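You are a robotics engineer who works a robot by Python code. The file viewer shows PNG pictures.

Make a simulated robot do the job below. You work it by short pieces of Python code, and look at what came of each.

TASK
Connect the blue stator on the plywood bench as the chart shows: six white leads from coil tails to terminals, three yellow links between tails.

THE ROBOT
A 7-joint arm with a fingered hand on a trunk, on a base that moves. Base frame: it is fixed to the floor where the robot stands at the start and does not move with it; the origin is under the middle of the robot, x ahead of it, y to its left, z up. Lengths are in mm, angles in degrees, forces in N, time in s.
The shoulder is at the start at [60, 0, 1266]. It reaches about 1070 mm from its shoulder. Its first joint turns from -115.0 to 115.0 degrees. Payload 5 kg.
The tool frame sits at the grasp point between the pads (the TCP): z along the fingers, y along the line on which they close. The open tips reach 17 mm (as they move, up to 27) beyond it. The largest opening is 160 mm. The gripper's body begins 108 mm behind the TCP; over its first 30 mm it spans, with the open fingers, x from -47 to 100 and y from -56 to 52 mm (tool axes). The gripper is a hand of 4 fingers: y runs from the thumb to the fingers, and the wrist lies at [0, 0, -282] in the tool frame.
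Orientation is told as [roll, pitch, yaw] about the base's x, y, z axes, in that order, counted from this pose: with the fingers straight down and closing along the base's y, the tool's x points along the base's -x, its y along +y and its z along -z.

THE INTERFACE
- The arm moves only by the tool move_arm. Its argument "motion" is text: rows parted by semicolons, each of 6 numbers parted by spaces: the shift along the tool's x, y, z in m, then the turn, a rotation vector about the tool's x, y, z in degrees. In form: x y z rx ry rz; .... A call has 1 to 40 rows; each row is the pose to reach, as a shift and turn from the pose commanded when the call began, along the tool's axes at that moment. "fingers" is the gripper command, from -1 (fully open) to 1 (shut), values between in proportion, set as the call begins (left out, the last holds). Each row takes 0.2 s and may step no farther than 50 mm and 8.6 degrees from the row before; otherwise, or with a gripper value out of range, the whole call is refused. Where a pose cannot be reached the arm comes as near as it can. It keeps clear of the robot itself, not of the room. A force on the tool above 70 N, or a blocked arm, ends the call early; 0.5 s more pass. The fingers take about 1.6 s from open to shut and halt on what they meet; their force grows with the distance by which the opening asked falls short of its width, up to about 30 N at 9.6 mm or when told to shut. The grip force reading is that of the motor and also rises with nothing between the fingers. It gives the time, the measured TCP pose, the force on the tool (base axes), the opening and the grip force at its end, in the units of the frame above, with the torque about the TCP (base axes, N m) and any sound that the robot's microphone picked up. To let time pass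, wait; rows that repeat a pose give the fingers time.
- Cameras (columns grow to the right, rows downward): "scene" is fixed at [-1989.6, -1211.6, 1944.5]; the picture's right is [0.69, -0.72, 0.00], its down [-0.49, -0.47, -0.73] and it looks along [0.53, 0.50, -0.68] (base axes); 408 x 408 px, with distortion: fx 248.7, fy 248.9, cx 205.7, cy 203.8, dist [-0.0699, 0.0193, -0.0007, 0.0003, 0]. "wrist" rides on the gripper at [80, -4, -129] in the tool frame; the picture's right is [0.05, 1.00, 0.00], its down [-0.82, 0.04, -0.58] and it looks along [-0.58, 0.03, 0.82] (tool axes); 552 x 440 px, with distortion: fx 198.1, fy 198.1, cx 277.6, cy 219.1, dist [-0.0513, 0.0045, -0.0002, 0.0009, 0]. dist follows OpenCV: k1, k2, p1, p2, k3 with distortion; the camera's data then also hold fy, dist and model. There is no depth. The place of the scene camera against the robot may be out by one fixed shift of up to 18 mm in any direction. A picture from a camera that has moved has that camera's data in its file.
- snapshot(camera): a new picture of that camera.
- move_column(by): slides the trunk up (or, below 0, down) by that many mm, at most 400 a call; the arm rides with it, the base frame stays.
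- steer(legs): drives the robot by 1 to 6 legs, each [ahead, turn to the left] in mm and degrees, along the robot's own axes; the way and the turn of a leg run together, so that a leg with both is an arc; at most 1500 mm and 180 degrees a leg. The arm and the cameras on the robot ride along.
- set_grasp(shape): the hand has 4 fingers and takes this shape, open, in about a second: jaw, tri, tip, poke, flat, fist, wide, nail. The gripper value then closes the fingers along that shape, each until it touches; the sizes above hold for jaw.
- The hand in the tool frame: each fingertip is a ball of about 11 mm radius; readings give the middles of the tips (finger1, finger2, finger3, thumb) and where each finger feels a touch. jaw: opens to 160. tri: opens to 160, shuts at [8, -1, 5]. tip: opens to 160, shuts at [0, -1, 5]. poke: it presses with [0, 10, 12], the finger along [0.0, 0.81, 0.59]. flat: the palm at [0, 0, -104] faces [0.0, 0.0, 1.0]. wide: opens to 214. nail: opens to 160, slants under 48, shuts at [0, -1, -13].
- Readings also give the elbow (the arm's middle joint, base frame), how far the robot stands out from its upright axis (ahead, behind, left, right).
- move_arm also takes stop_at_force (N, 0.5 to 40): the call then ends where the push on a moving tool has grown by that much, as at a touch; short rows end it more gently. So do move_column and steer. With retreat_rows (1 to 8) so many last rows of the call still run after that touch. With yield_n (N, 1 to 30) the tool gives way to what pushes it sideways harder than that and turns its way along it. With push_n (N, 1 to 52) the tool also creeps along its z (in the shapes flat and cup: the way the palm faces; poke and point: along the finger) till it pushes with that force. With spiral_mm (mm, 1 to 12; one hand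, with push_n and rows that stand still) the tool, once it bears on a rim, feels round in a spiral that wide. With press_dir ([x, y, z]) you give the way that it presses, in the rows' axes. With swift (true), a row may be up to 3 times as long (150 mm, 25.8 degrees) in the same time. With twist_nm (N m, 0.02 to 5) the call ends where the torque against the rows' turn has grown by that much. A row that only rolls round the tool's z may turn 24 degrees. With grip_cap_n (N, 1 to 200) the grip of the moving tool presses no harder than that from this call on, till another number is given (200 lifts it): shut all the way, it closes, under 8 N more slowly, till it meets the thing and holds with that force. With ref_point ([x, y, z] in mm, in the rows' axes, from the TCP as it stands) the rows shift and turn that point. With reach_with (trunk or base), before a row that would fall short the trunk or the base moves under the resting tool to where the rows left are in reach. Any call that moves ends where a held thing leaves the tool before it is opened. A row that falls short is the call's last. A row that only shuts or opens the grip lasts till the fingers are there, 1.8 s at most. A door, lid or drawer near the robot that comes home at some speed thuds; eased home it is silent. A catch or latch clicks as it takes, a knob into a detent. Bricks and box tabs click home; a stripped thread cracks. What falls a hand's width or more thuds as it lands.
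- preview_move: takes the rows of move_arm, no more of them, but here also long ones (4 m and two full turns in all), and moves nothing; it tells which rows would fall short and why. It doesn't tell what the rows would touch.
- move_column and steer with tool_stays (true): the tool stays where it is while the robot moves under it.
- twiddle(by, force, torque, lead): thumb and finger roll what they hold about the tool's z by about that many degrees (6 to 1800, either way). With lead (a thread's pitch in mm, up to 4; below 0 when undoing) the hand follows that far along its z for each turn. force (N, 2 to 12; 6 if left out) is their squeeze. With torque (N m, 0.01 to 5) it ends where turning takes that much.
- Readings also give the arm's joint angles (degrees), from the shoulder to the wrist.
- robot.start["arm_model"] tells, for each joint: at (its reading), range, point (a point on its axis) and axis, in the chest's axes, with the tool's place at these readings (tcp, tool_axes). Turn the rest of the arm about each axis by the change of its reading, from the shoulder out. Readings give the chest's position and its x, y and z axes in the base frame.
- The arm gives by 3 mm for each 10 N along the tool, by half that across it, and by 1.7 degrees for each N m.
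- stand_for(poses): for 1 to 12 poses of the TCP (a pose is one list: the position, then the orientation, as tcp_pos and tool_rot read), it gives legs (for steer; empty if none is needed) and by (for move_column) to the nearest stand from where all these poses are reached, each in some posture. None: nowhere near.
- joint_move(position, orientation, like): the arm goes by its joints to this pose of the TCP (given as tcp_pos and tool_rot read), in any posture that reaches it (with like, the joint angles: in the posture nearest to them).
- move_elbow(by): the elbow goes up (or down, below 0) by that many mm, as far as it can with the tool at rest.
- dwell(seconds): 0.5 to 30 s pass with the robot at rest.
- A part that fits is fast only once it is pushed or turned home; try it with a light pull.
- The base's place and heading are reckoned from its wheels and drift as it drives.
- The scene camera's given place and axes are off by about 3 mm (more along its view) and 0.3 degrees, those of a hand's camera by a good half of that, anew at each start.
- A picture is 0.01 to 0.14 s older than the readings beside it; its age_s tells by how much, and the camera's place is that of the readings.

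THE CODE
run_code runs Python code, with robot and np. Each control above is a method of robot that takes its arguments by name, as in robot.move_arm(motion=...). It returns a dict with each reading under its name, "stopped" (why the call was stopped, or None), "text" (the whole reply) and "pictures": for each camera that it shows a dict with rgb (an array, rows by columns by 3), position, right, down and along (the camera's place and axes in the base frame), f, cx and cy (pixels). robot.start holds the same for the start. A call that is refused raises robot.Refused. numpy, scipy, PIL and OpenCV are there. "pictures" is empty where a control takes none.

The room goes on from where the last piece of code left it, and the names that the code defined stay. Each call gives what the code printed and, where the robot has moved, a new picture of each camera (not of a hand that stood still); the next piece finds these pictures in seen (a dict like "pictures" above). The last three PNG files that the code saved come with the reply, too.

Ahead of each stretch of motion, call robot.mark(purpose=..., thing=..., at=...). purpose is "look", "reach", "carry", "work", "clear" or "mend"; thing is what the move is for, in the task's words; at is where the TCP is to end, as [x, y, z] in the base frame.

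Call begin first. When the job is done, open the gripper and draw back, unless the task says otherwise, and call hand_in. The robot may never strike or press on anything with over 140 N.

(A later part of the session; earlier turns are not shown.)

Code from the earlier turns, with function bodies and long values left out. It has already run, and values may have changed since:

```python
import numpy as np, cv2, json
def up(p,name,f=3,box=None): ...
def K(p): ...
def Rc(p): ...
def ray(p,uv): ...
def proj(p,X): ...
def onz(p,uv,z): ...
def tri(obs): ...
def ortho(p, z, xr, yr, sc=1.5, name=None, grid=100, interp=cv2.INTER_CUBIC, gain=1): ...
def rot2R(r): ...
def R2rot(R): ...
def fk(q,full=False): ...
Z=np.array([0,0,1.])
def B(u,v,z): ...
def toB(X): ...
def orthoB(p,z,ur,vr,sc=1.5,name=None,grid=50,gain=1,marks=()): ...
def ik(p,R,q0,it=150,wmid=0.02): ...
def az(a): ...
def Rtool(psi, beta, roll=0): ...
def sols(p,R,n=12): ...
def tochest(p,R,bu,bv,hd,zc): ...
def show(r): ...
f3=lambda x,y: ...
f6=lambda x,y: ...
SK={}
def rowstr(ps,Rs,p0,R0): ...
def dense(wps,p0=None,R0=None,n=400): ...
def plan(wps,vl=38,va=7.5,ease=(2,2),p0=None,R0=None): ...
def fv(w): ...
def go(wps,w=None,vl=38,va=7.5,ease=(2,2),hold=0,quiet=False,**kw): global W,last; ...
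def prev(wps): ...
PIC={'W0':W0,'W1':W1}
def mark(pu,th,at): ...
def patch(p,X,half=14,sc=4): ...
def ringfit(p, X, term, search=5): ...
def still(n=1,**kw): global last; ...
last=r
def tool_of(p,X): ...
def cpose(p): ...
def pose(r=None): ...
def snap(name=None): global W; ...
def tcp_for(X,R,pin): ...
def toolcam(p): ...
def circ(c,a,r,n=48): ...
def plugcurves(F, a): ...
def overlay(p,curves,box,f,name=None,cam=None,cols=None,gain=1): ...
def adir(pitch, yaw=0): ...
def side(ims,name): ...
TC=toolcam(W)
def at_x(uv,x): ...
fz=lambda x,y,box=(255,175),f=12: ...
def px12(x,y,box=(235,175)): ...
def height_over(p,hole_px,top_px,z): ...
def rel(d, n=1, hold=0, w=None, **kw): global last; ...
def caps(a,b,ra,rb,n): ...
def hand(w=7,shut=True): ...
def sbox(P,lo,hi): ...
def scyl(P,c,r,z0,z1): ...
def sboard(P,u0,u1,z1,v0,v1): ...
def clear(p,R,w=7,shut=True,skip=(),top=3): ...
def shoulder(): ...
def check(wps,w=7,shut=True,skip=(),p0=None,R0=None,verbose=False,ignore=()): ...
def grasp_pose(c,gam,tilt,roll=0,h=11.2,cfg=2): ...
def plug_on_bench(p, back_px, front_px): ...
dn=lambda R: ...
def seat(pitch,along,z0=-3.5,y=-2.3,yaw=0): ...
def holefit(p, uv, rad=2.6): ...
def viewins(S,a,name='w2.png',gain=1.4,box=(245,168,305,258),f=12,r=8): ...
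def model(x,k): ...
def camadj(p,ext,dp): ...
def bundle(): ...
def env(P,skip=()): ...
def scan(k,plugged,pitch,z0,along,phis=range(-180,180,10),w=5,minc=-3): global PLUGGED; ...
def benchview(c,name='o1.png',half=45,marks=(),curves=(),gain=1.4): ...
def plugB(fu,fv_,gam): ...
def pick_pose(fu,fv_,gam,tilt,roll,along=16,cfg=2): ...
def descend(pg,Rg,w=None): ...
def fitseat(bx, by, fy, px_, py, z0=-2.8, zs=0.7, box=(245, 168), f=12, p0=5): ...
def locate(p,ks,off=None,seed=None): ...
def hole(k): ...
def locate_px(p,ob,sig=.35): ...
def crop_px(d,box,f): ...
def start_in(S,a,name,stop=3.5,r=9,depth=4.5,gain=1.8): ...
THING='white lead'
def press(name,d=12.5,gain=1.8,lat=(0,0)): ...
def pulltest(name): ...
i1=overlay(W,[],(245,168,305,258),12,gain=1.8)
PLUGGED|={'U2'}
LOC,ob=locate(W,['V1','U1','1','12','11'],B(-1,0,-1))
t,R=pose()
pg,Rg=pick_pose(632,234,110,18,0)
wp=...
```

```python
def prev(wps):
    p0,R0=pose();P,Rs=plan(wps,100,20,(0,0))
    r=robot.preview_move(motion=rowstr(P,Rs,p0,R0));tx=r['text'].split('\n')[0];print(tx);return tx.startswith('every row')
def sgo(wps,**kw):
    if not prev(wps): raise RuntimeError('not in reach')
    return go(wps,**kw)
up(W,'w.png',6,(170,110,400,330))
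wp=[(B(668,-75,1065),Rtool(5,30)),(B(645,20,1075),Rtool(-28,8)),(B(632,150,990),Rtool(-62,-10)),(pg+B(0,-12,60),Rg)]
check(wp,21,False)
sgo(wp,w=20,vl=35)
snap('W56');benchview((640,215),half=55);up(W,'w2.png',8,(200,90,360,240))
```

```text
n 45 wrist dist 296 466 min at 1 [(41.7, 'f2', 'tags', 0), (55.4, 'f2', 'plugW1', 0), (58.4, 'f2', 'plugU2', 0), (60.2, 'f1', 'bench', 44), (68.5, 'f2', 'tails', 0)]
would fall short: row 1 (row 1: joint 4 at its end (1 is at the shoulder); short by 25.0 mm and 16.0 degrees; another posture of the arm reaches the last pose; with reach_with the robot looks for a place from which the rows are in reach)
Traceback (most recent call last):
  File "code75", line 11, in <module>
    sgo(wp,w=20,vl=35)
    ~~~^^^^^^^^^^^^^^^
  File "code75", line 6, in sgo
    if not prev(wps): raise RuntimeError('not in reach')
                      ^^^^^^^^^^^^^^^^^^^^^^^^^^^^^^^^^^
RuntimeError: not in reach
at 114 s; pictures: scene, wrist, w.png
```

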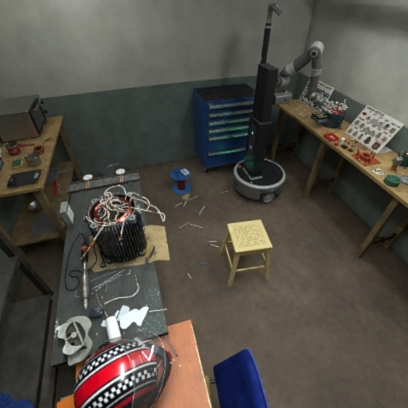

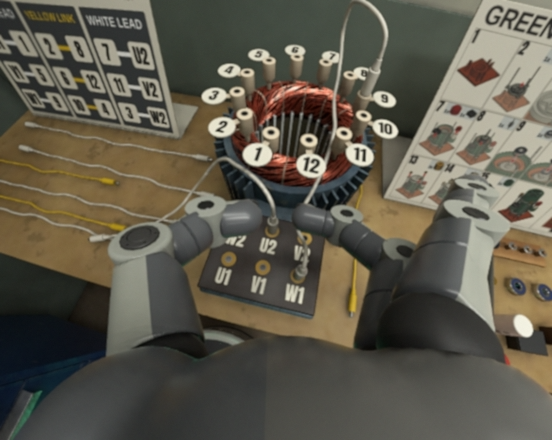

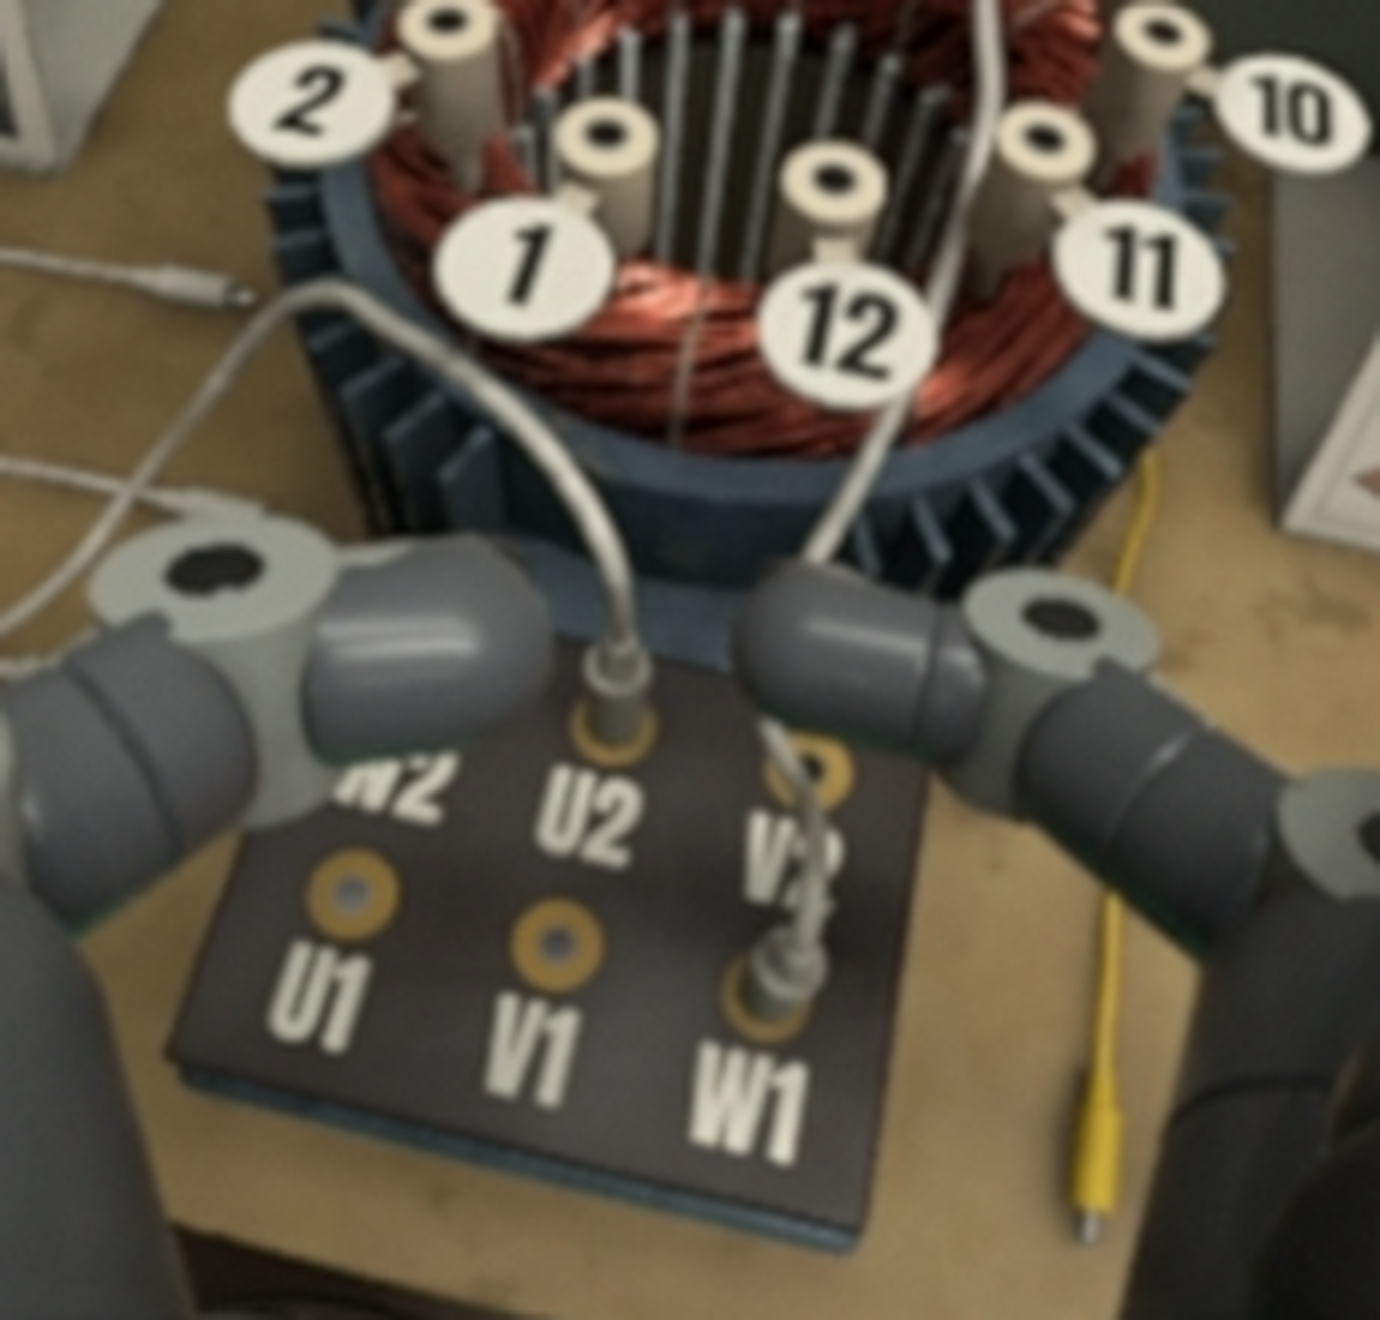

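```python
wp=[(B(692,-88,1075),Rtool(8,36)),(B(665,20,1085),Rtool(-25,10)),(B(635,150,990),Rtool(-62,-10)),(pg+B(0,-12,60),Rg)]
check(wp,21,False)
p0,R0=pose();P,Rs=plan(wp,35,7.5);print(robot.preview_move(motion=rowstr(P,Rs,p0,R0))['text'])
```

```text
n 44 wrist dist 300 466 min at 0 [(39.1, 'f2', 'tags', 0), (59.7, 'f2', 'plugW1', 0), (60.1, 'thumb', 'plugU2', 0), (60.2, 'f1', 'bench', 43), (62.6, 'f2', 'tails', 2)]
every row is in reach
fingertips at the last pose, as now bent (base frame): [[530.0, -143.0, 884.0], [637.0, -131.0, 891.0], [539.0, -87.0, 903.0], [680.0, -139.0, 893.0]]
at 114 s; pictures: scene, wrist
```

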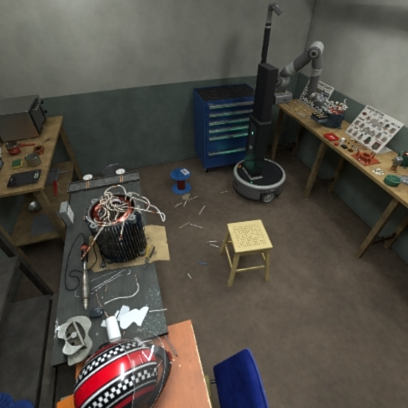

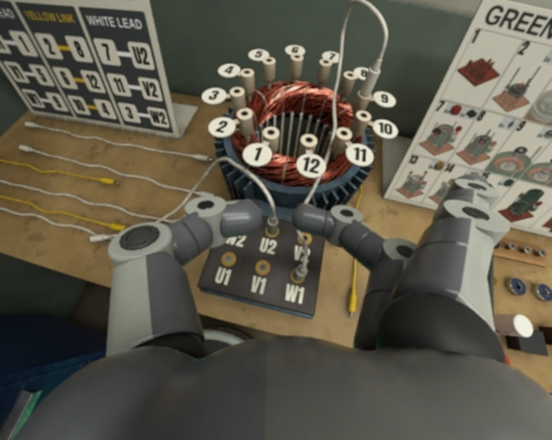

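```python
def sgo(wps,vl=35,va=7.5,ease=(2,2),**kw):
    p0,R0=pose();P,Rs=plan(wps,vl,va,ease);tx=robot.preview_move(motion=rowstr(P,Rs,p0,R0))['text'].split('\n')[0]
    if not tx.startswith('every row'): raise RuntimeError(tx)
    return go(wps,vl=vl,va=va,ease=ease,**kw)
sgo(wp,w=20)
snap('W56');benchview((640,215),half=55);up(W,'w2.png',8,(200,90,360,240))
```

```text
t 118.6 tcpB [636.3 209.1 879.9] rot [0.0, -17.7, 80.7] F [-0.2  0.1 -0.2] w 20.9 g 0.1 stop None
  q [29.8, 58.3, 45.8, 118.3, 140.4, -33.0, 35.3] tips [-0.2, 20.8, -12.1] [-0.1, -23.6, -14.0]
  rows 20 err [ 0.6  1.8 -1.7] [-0.3   0.05  0.2 ]
   ["joints allow a turn about the tool's z of: [160.0, -240.0]"]
  snap W56 tcp [635.8 208.8 879.5]
at 119 s; pictures: scene, wrist, o1.png, w2.png
```

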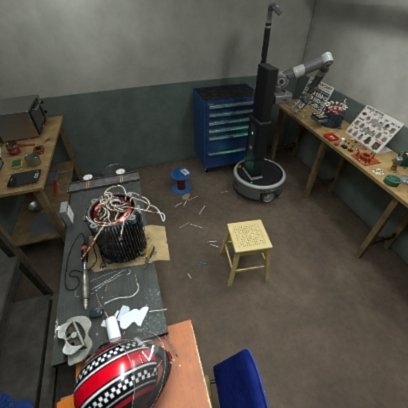

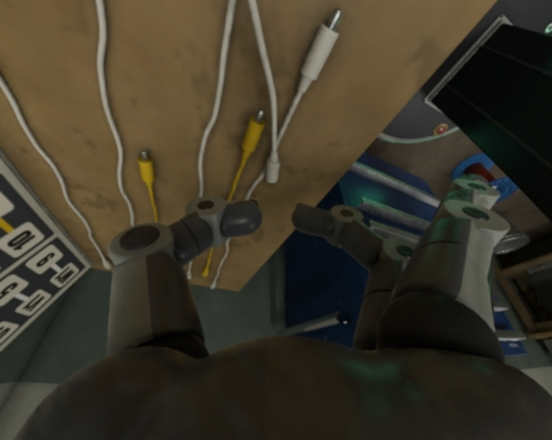

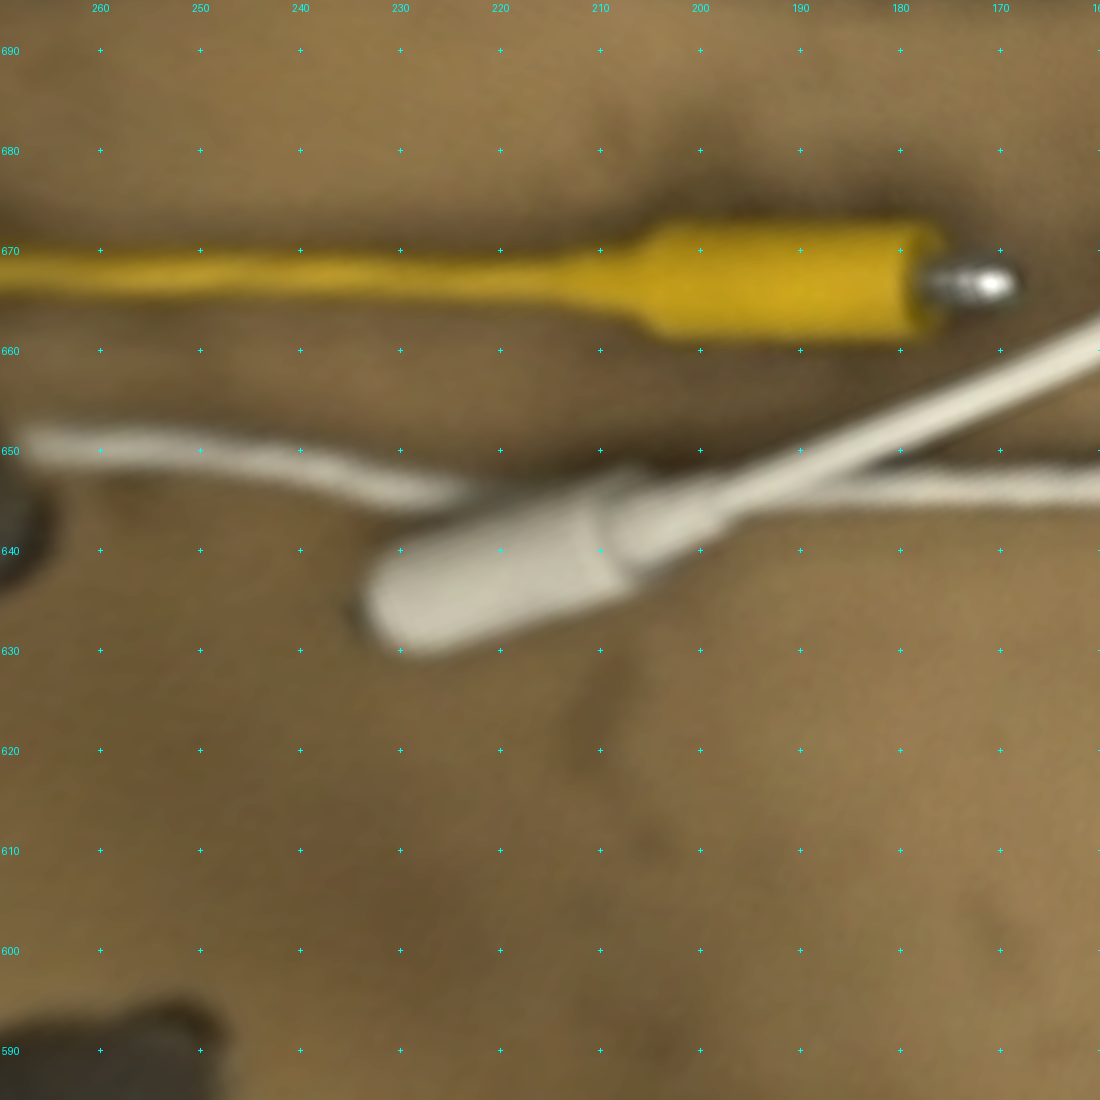

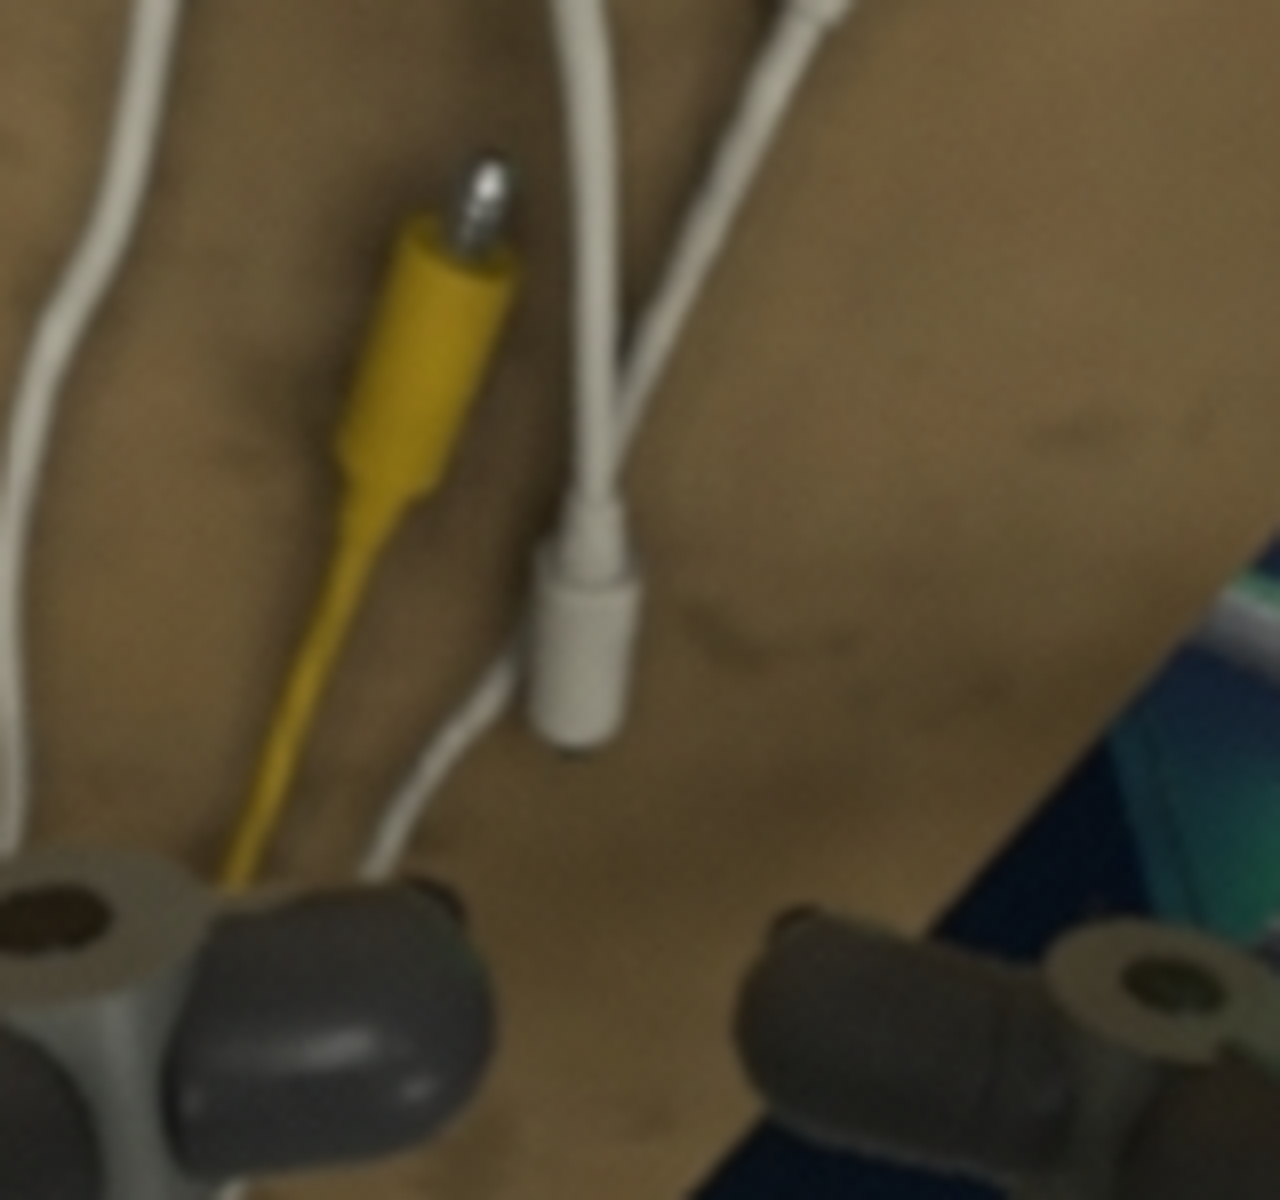

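```python
pg,Rg=pick_pose(635.8,228,106,8,-1,15.5)
sh=az(196)
wp=[(pg+[0,0,22],Rg),(pg+[0,0,5.8],Rg)]
check(wp+[(pg+sh*22+[0,0,5.8],Rg)],20,False)
sgo(wp,vl=18,ease=(1,2),w=21)
snap('W57');i1=overlay(W,[],(225,160,325,250),8,gain=1.8)
t,R=pose()
go([(pg+sh*23+[0,0,5.8],Rg)],vl=8,ease=(0,0))
snap('W58');side([i1,overlay(W,[],(225,160,325,250),8,gain=1.8)],'w2.png');benchview((630,210),half=45)
```

```text
n 7 wrist dist 450 470 min at 6 [(6.4, 'f2', 'bench', 5), (116.0, 'cam', 'stator', 0), (116.5, 'cam', 'board', 0), (117.8, 'cam', 'box', 6), (120.0, 'cam', 'tags', 0)]
t 120.1 tcpB [641.7 214.8 825.7] rot [-0.9, -8.0, 76.4] F [-0.5  0.6  0.4] w 20.9 g 0.1 stop None
  q [9.7, 55.9, 28.7, 117.2, 129.0, -21.5, 52.7] tips [-0.2, 20.8, -12.1] [-0.1, -23.6, -14.0]
  rows 5 err [ 3.2  1.7 -0.7] [ 0.03  0.11 -0.23]
   ['touch: [-, -, -, [7.7, -24.4, -3.5]]', "joints allow a turn about the tool's z of: [150.0, -250.0]"]
  snap W57 tcp [639.3 212.9 826.7]
t 121.2 tcpB [617.1 208.3 825.7] rot [-1.1, -8.4, 76.5] F [-0.6  0.3 -0.1] w 20.8 g 0.1 stop None
  q [7.6, 53.7, 25.4, 121.6, 125.2, -16.0, 54.9] tips [-0.2, 20.8, -12.1] [0.1, -23.8, -12.6]
  rows 3 err [ 0.7  1.5 -0.7] [ 0.37 -0.18 -0.15]
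   ["joints allow a turn about the tool's z of: [150.0, -250.0]"]
  snap W58 tcp [616.4 207.2 825.4]
at 121 s; pictures: scene, wrist, w2.png, o1.png
```

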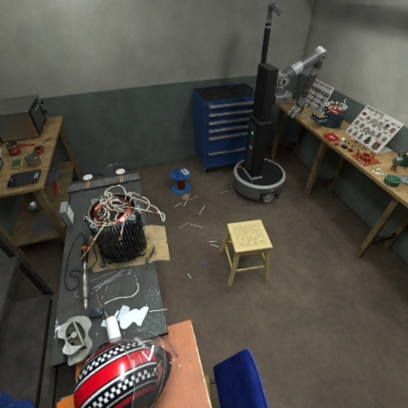

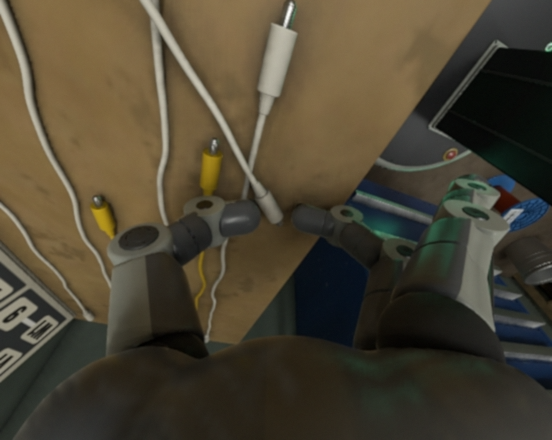

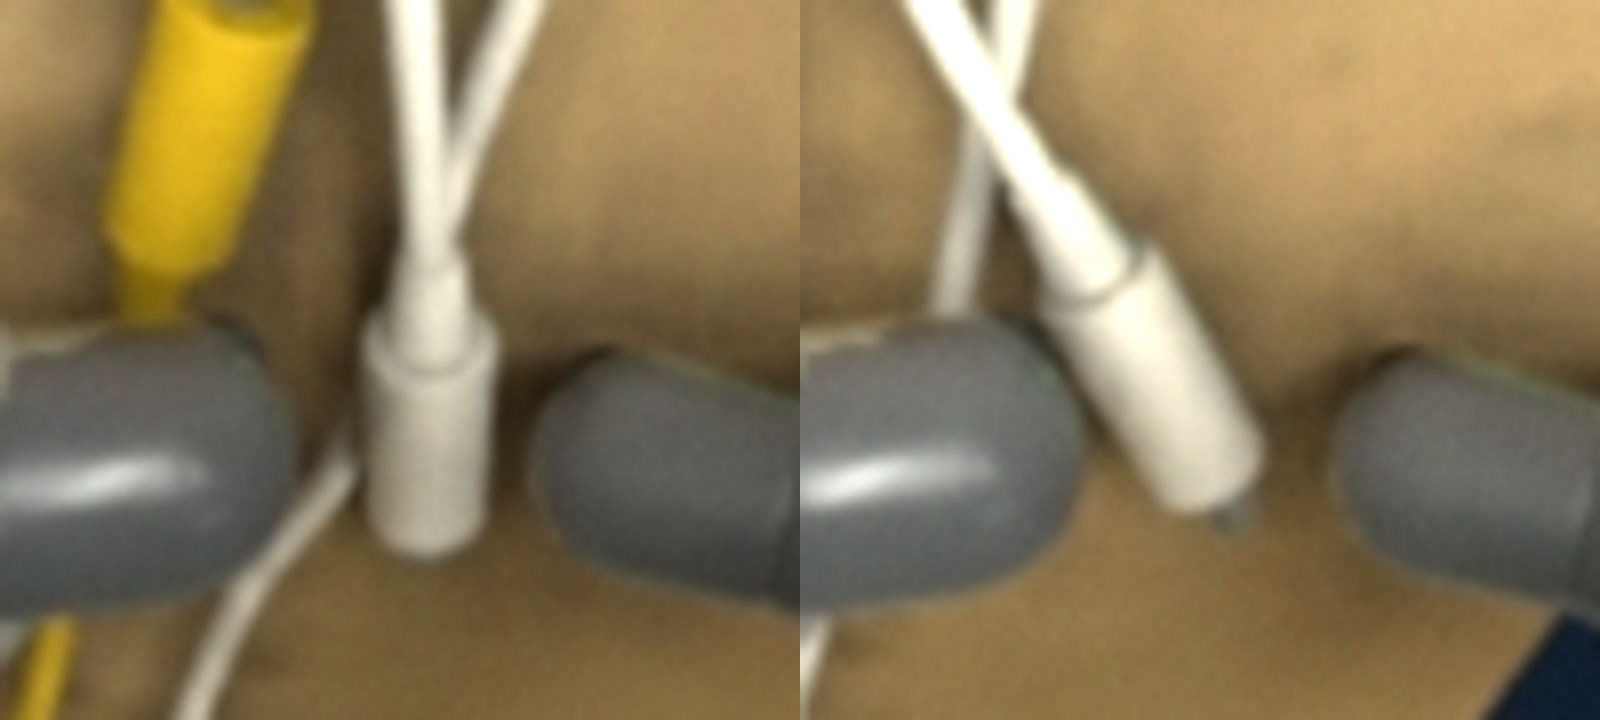

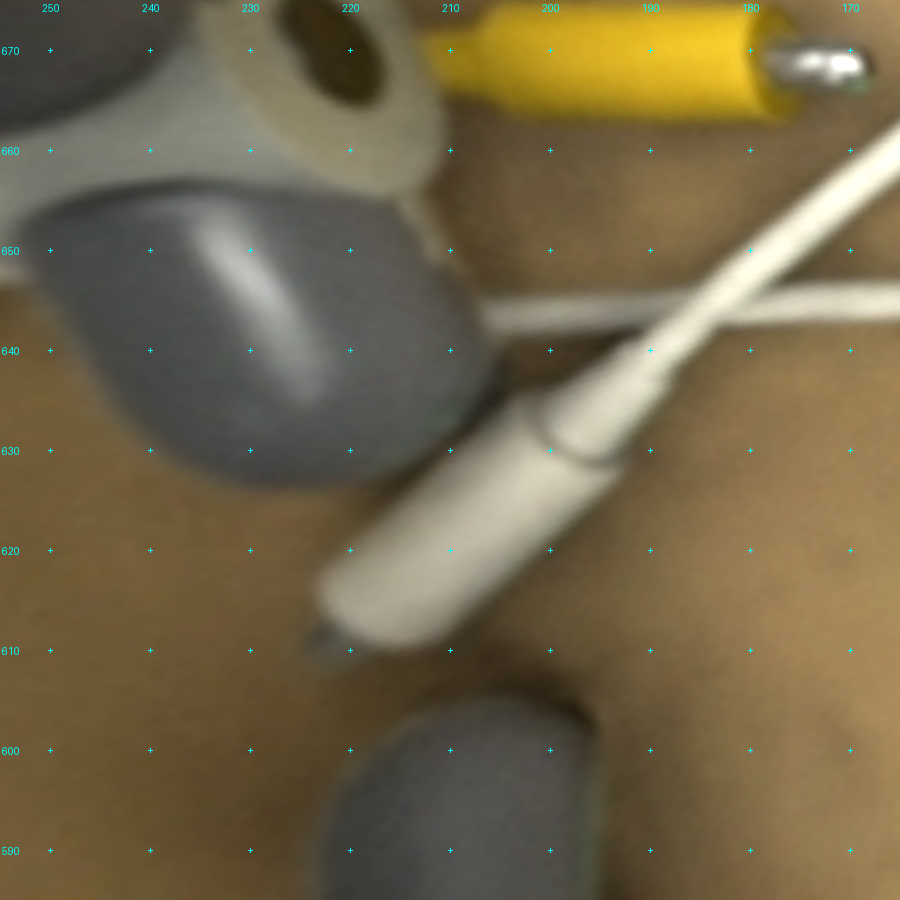

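```python
pg,Rg=pick_pose(615.3,214.7,128,24,-2,15.5)
sgo([(pg+[0,0,6],Rg)],vl=8,va=6,ease=(0,0))
snap('W59');i1=overlay(W,[],(225,160,325,250),8,gain=1.8)
go([(pg+[0,0,-5],Rg)],vl=3,ease=(0,0),stop_at_force=4);print('exp',pg[2],last['torque'])
snap('W60');side([i1,overlay(W,[],(225,160,325,250),8,gain=1.8)],'w2.png')
```

```text
t 122.9 tcpB [623.6 204.6 829.6] rot [-2.1, -23.8, 99.6] F [ 0.3 -0.3 -0.3] w 20.8 g 0.1 stop None
  q [35.3, 72.4, 49.2, 111.7, 138.6, -42.9, 16.0] tips [-0.2, 20.8, -12.1] [0.1, -23.8, -12.6]
  rows 5 err [0.6 2.  1.1] [-0.2   0.05  0.25]
   ["joints allow a turn about the tool's z of: [180.0, -200.0]"]
  snap W59 tcp [623.9 203.8 829.6]
t 124.3 tcpB [624.9 202.9 823.4] rot [-2.2, -23.8, 99.5] F [1.1 0.9 3. ] w 21.0 g 0.1 stop stopped in row 5: the force on the tool changed by as much as was asked; the commanded pose now lies on the row's line, as far along as the tool got
  q [35.0, 73.1, 48.6, 111.3, 138.0, -42.2, 15.9] tips [-0.2, 20.8, -12.1] [0.2, -23.2, -13.7]
  rows 5 err [1.9 0.3 5.9] [-0.18 -0.04  0.11]
   ["joints allow a turn about the tool's z of: [180.0, -200.0]", "stopped in row 5: the force on the tool changed by as much as was asked; the commanded pose now lies on the row's line, as far along as the tool got"]
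exp 822.5492465669681 [-0.03, 0.0, 0.02]
  snap W60 tcp [623.9 203.  824.1]
at 124 s; pictures: scene, wrist, w2.png
```

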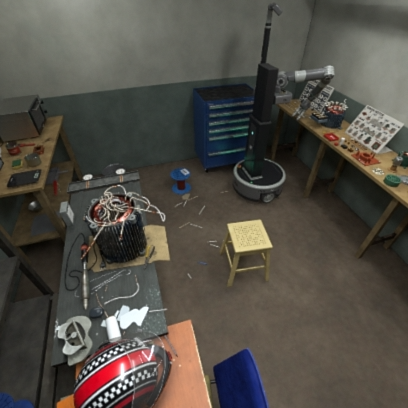

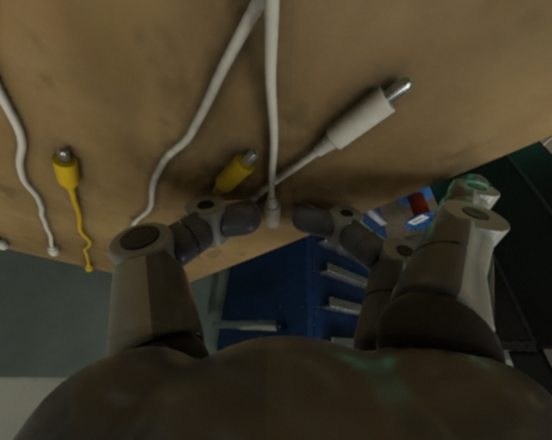

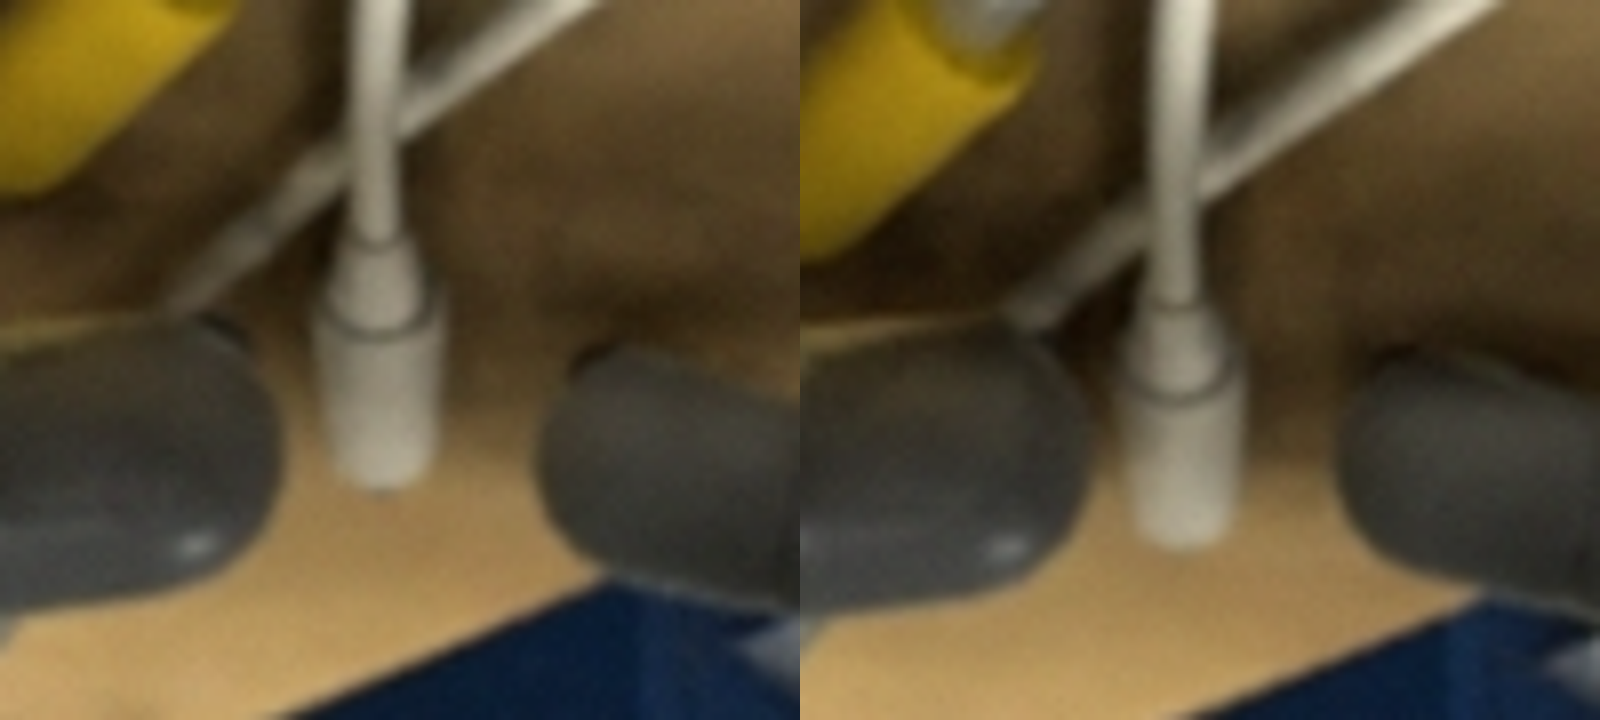

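```python
t,R=pose()
still(2,push_n=5,press_dir=dn(R))
still(3,fingers=1,push_n=4,press_dir=dn(R),grip_cap_n=7)
snap('W61');i1=overlay(W,[],(245,175,305,245),12,gain=2)
if last['width']>1.5:
    mark('carry',THING,SK['7']+[0,0,30])
    t,R=pose();go([(t+[0,0,16],R),(t+B(3,-8,42),R)],vl=12,ease=(1,0))
    snap('W62');side([i1,overlay(W,[],(245,175,305,245),12,gain=2)],'w2.png')
```

```text
t 125.0 tcpB [624.7 202.9 823.2] rot [-2.2, -23.8, 99.5] F [ 1.  -0.1  2.6] w 21.1 g 0.1 stop None
  q [35.0, 73.1, 48.6, 111.4, 137.9, -42.1, 16.0] tips [-0.2, 20.8, -12.1] [0.2, -23.2, -13.7]
   []
t 126.8 tcpB [622.2 202.3 825.3] rot [-1.4, -23.8, 98.7] F [-3.2 -1.1  7.7] w 2.9 g 7.1 stop None
  q [34.8, 72.8, 48.4, 111.4, 138.3, -42.4, 16.6] tips [-0.5, 9.7, -11.3] [1.3, -17.3, -13.2]
   ['touch: [[35.6, 99.1, -14.0], [-0.9, 2.9, -2.9], -, [-1.4, -8.2, -2.8]]']
  snap W61 tcp [622.3 202.7 824. ]
t 128.3 tcpB [626.  193.2 864.4] rot [-2.5, -24.1, 99.7] F [-0.1 -0.6  0.6] w 2.7 g 3.3 stop None
  q [38.5, 69.2, 52.2, 113.8, 142.0, -45.5, 15.2] tips [0.2, 10.2, -10.8] [0.8, -16.6, -13.3]
  rows 5 err [ 0.7 -1.5 -1.6] [ 0.54 -0.85  0.64]
   ['touch: [-, [0.2, 3.3, -2.1], -, [0.3, -7.7, -1.8]]', "joints allow a turn about the tool's z of: [170.0, -200.0]"]
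  snap W62 tcp [625.9 194.  864.9]
at 128 s; pictures: scene, wrist, w2.png
```

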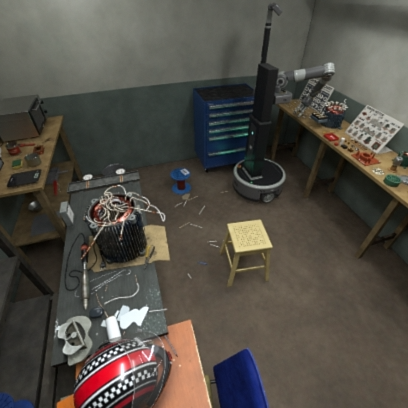

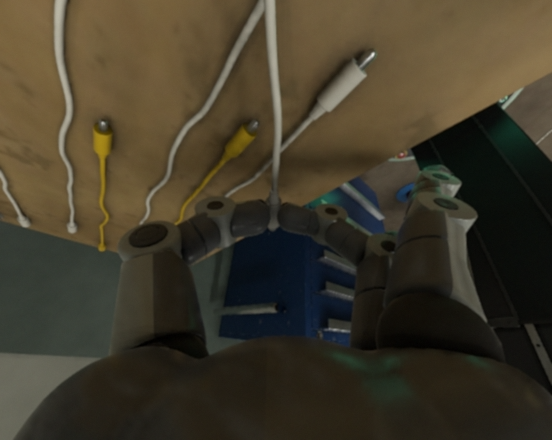

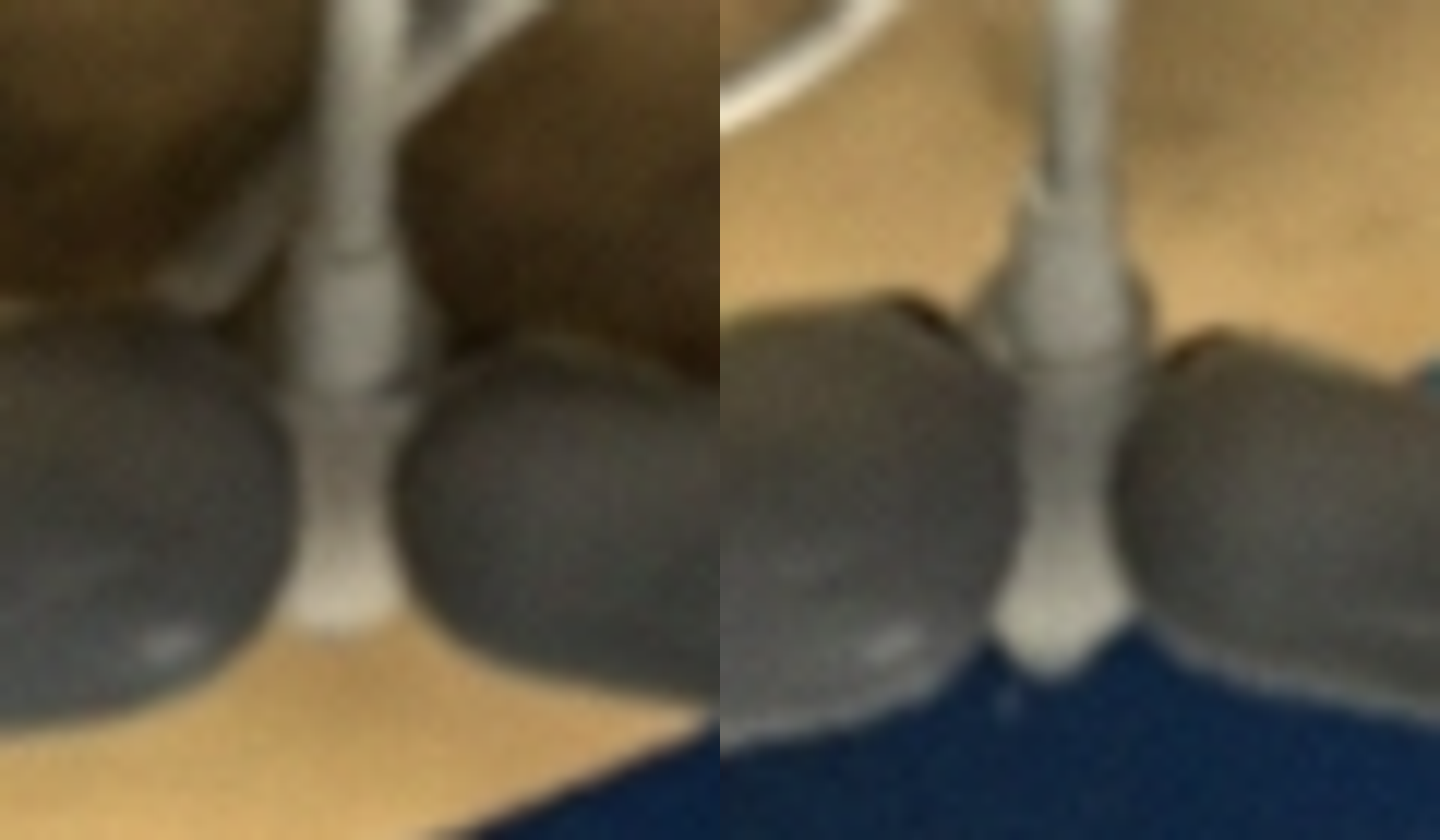

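```python
def epi_trace(pa,pts_a,pb,poly_b):
    poly=np.array(poly_b,float);t_=np.r_[0,np.cumsum(np.linalg.norm(np.diff(poly,axis=0),axis=1))];tt=np.linspace(0,t_[-1],200)
    pb_=np.stack([np.interp(tt,t_,poly[:,0]),np.interp(tt,t_,poly[:,1])],1);out=[]
    for uv in pts_a:
        best=min(((sum(np.linalg.norm(e) for e in tri([(pa,uv),(pb,q)])[1]),i) for i,q in enumerate(pb_[::2])));X=tri([(pa,uv),(pb,pb_[::2][best[1]])])[0];out.append(X);print(toB(X).round(),round(best[0],1),end=' | ')
    print();return np.array(out)
f5=lambda x,y:(30+x/5-.5,100+y/5-.5)
_=epi_trace(PIC['W42'],[f3(*q) for q in [(1175,280),(1150,228),(1105,215),(1050,250),(1010,310),(985,400),(978,470),(985,530)]],PIC['W36'],[f5(*q) for q in [(1230,400),(1250,270),(1300,170),(1380,105),(1420,130),(1430,200),(1400,300),(1350,380),(1270,470),(1150,545),(1000,590),(720,615)]])
F,a=seat(8,15,-2,-2.4);PIN=F+10*a
R7=Rtool(62,78)
wp=[(B(640,130,1010),Rtool(-45,-5)),(B(700,20,1200),Rtool(-5,20)),(B(810,-60,1240),Rtool(38,50)),(B(890,-105,1170),R7)]
fin=[(tcp_for(SK['7']+[0,0,-4],R7,PIN),R7)]
check(wp+fin);prev(wp+fin)
```

```text
[ 859. -159. 1074.] 0.6 | [ 866. -144. 1088.] 0.0 | [ 865. -127. 1088.] 3.8 | [ 865. -110. 1075.] 0.5 | [ 858. -101. 1053.] 0.1 | [ 872.  -99. 1008.] 0.4 | [ 842. -106.  988.] 0.5 | [ 794. -119.  990.] 0.4 | 
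n 65 wrist dist 427 690 min at 18 [(5.4, 'palm', 'tags', 64), (11.6, 'thumb', 'plug9', 64), (13.4, 'f2', 'tails', 64), (29.5, 'f1', 'bench', 0), (36.7, 'palm', 'coil', 64)]
would fall short: row 10 (row 10: the arm would meet the robot's body; short by 21.0 mm and 0.0 degrees; another posture of the arm reaches the last pose; with reach_with the robot looks for a place from which the rows are in reach)
at 128 s; pictures: scene, wrist
```

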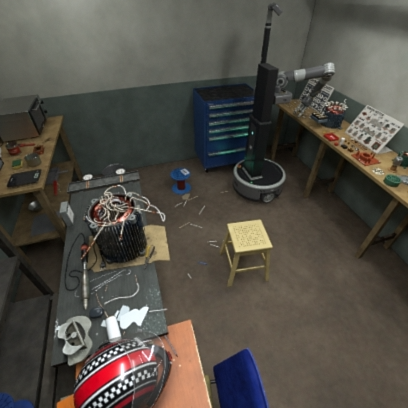

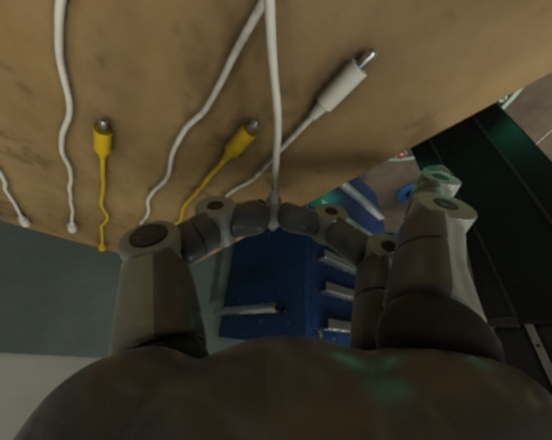

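```python
def pv(wps,vl=32,va=7):
    p0,R0=pose();P,Rs=plan(wps,vl,va)
    if len(P)>40: P,Rs=plan(wps,45,9)
    return len(P),robot.preview_move(motion=rowstr(P,Rs,p0,R0))['text'].split('\n')[0][:170]
cands={
'a':[(B(640,140,990),Rtool(-50,-8)),(B(670,30,1085),Rtool(-22,14)),(B(720,-50,1130),Rtool(10,48)),(B(820,-80,1190),Rtool(42,68)),(B(890,-105,1160),R7)],
'b':[(B(645,140,990),Rtool(-45,5)),(B(700,40,1100),Rtool(-15,35)),(B(790,-40,1190),Rtool(25,62)),(B(890,-105,1160),R7)],
'c':[(B(650,150,980),Rtool(-35,10)),(B(720,70,1100),Rtool(0,45)),(B(810,-20,1190),Rtool(35,68)),(B(890,-105,1160),R7)]}
for k,w_ in cands.items(): check(w_+fin);print(k,pv(w_+fin))
```

```text
n 64 wrist dist 323 690 min at 34 [(5.4, 'palm', 'tags', 63), (11.6, 'thumb', 'plug9', 63), (13.4, 'f2', 'tails', 63), (30.3, 'f1', 'bench', 0), (36.7, 'palm', 'coil', 63)]
a (31, 'every row is in reach')
n 61 wrist dist 319 690 min at 27 [(5.4, 'palm', 'tags', 60), (11.6, 'thumb', 'plug9', 60), (13.4, 'f2', 'tails', 60), (30.0, 'f1', 'bench', 0), (36.7, 'palm', 'coil', 60)]
b (29, 'every row is in reach')
n 61 wrist dist 302 690 min at 29 [(5.4, 'palm', 'tags', 60), (11.6, 'thumb', 'plug9', 60), (13.4, 'f2', 'tails', 60), (25.3, 'f1', 'bench', 0), (36.7, 'palm', 'coil', 60)]
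c (29, 'every row is in reach')
at 128 s; pictures: scene, wrist
```

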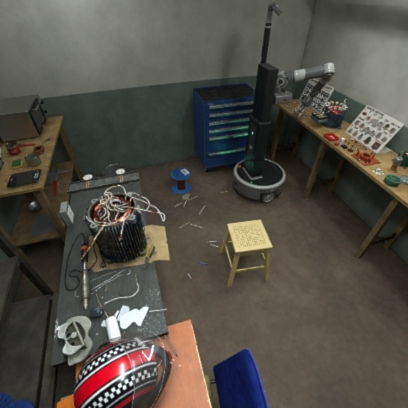

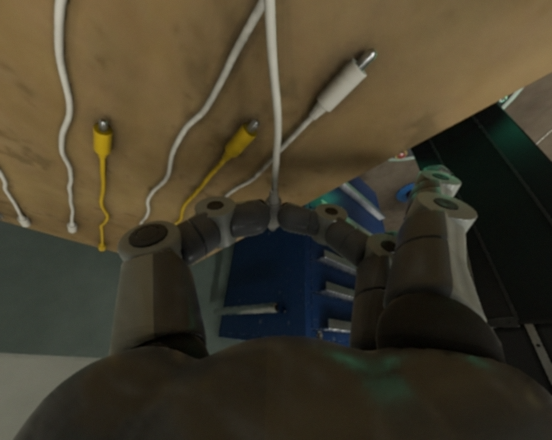

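```python
wp=[(B(640,140,990),Rtool(-50,-8)),(B(672,30,1090),Rtool(-22,14)),(B(725,-60,1160),Rtool(10,44)),(B(805,-85,1240),Rtool(42,64)),(B(898,-112,1135),R7)]
check(wp+fin);print(pv(wp+fin))
sgo(wp,vl=30,va=6.5)
snap('W63');up(W,'w.png',3)
overlay(W,plugcurves(F,a),(245,168,305,258),12,'w2.png',cam=TC,gain=1.5)
```

```text
n 65 wrist dist 351 690 min at 32 [(5.4, 'palm', 'tags', 64), (11.6, 'thumb', 'plug9', 64), (13.4, 'f2', 'tails', 64), (30.1, 'f1', 'bench', 0), (36.7, 'palm', 'coil', 64)]
(31, "would fall short: row 30, 31 (row 30: the arm would meet the robot's body; short by 18.0 mm and 0.0 degrees; another posture of the arm reaches the last pose; with reach_")
t 134.8 tcpB [ 900.7 -108.9 1131.2] rot [-0.1, 78.0, -147.6] F [-0.1 -0.  -0.9] w 1.6 g 3.6 stop None
  q [69.5, 112.2, 111.5, 70.4, 158.7, -84.3, -139.3] tips [-0.7, 9.2, -11.2] [0.8, -16.6, -13.3]
  rows 30 err [ 2.7  3.1 -3.8] [ 0.02  0.01 -0.  ]
   ['touch: [-, [0.3, 2.7, -1.7], -, [-1.2, -8.9, -2.1]]', "joints allow a turn about the tool's z of: [310.0, 0.0]"]
  snap W63 tcp [ 898.6 -110.8 1130.6]
at 135 s; pictures: scene, wrist, w.png, w2.png
```

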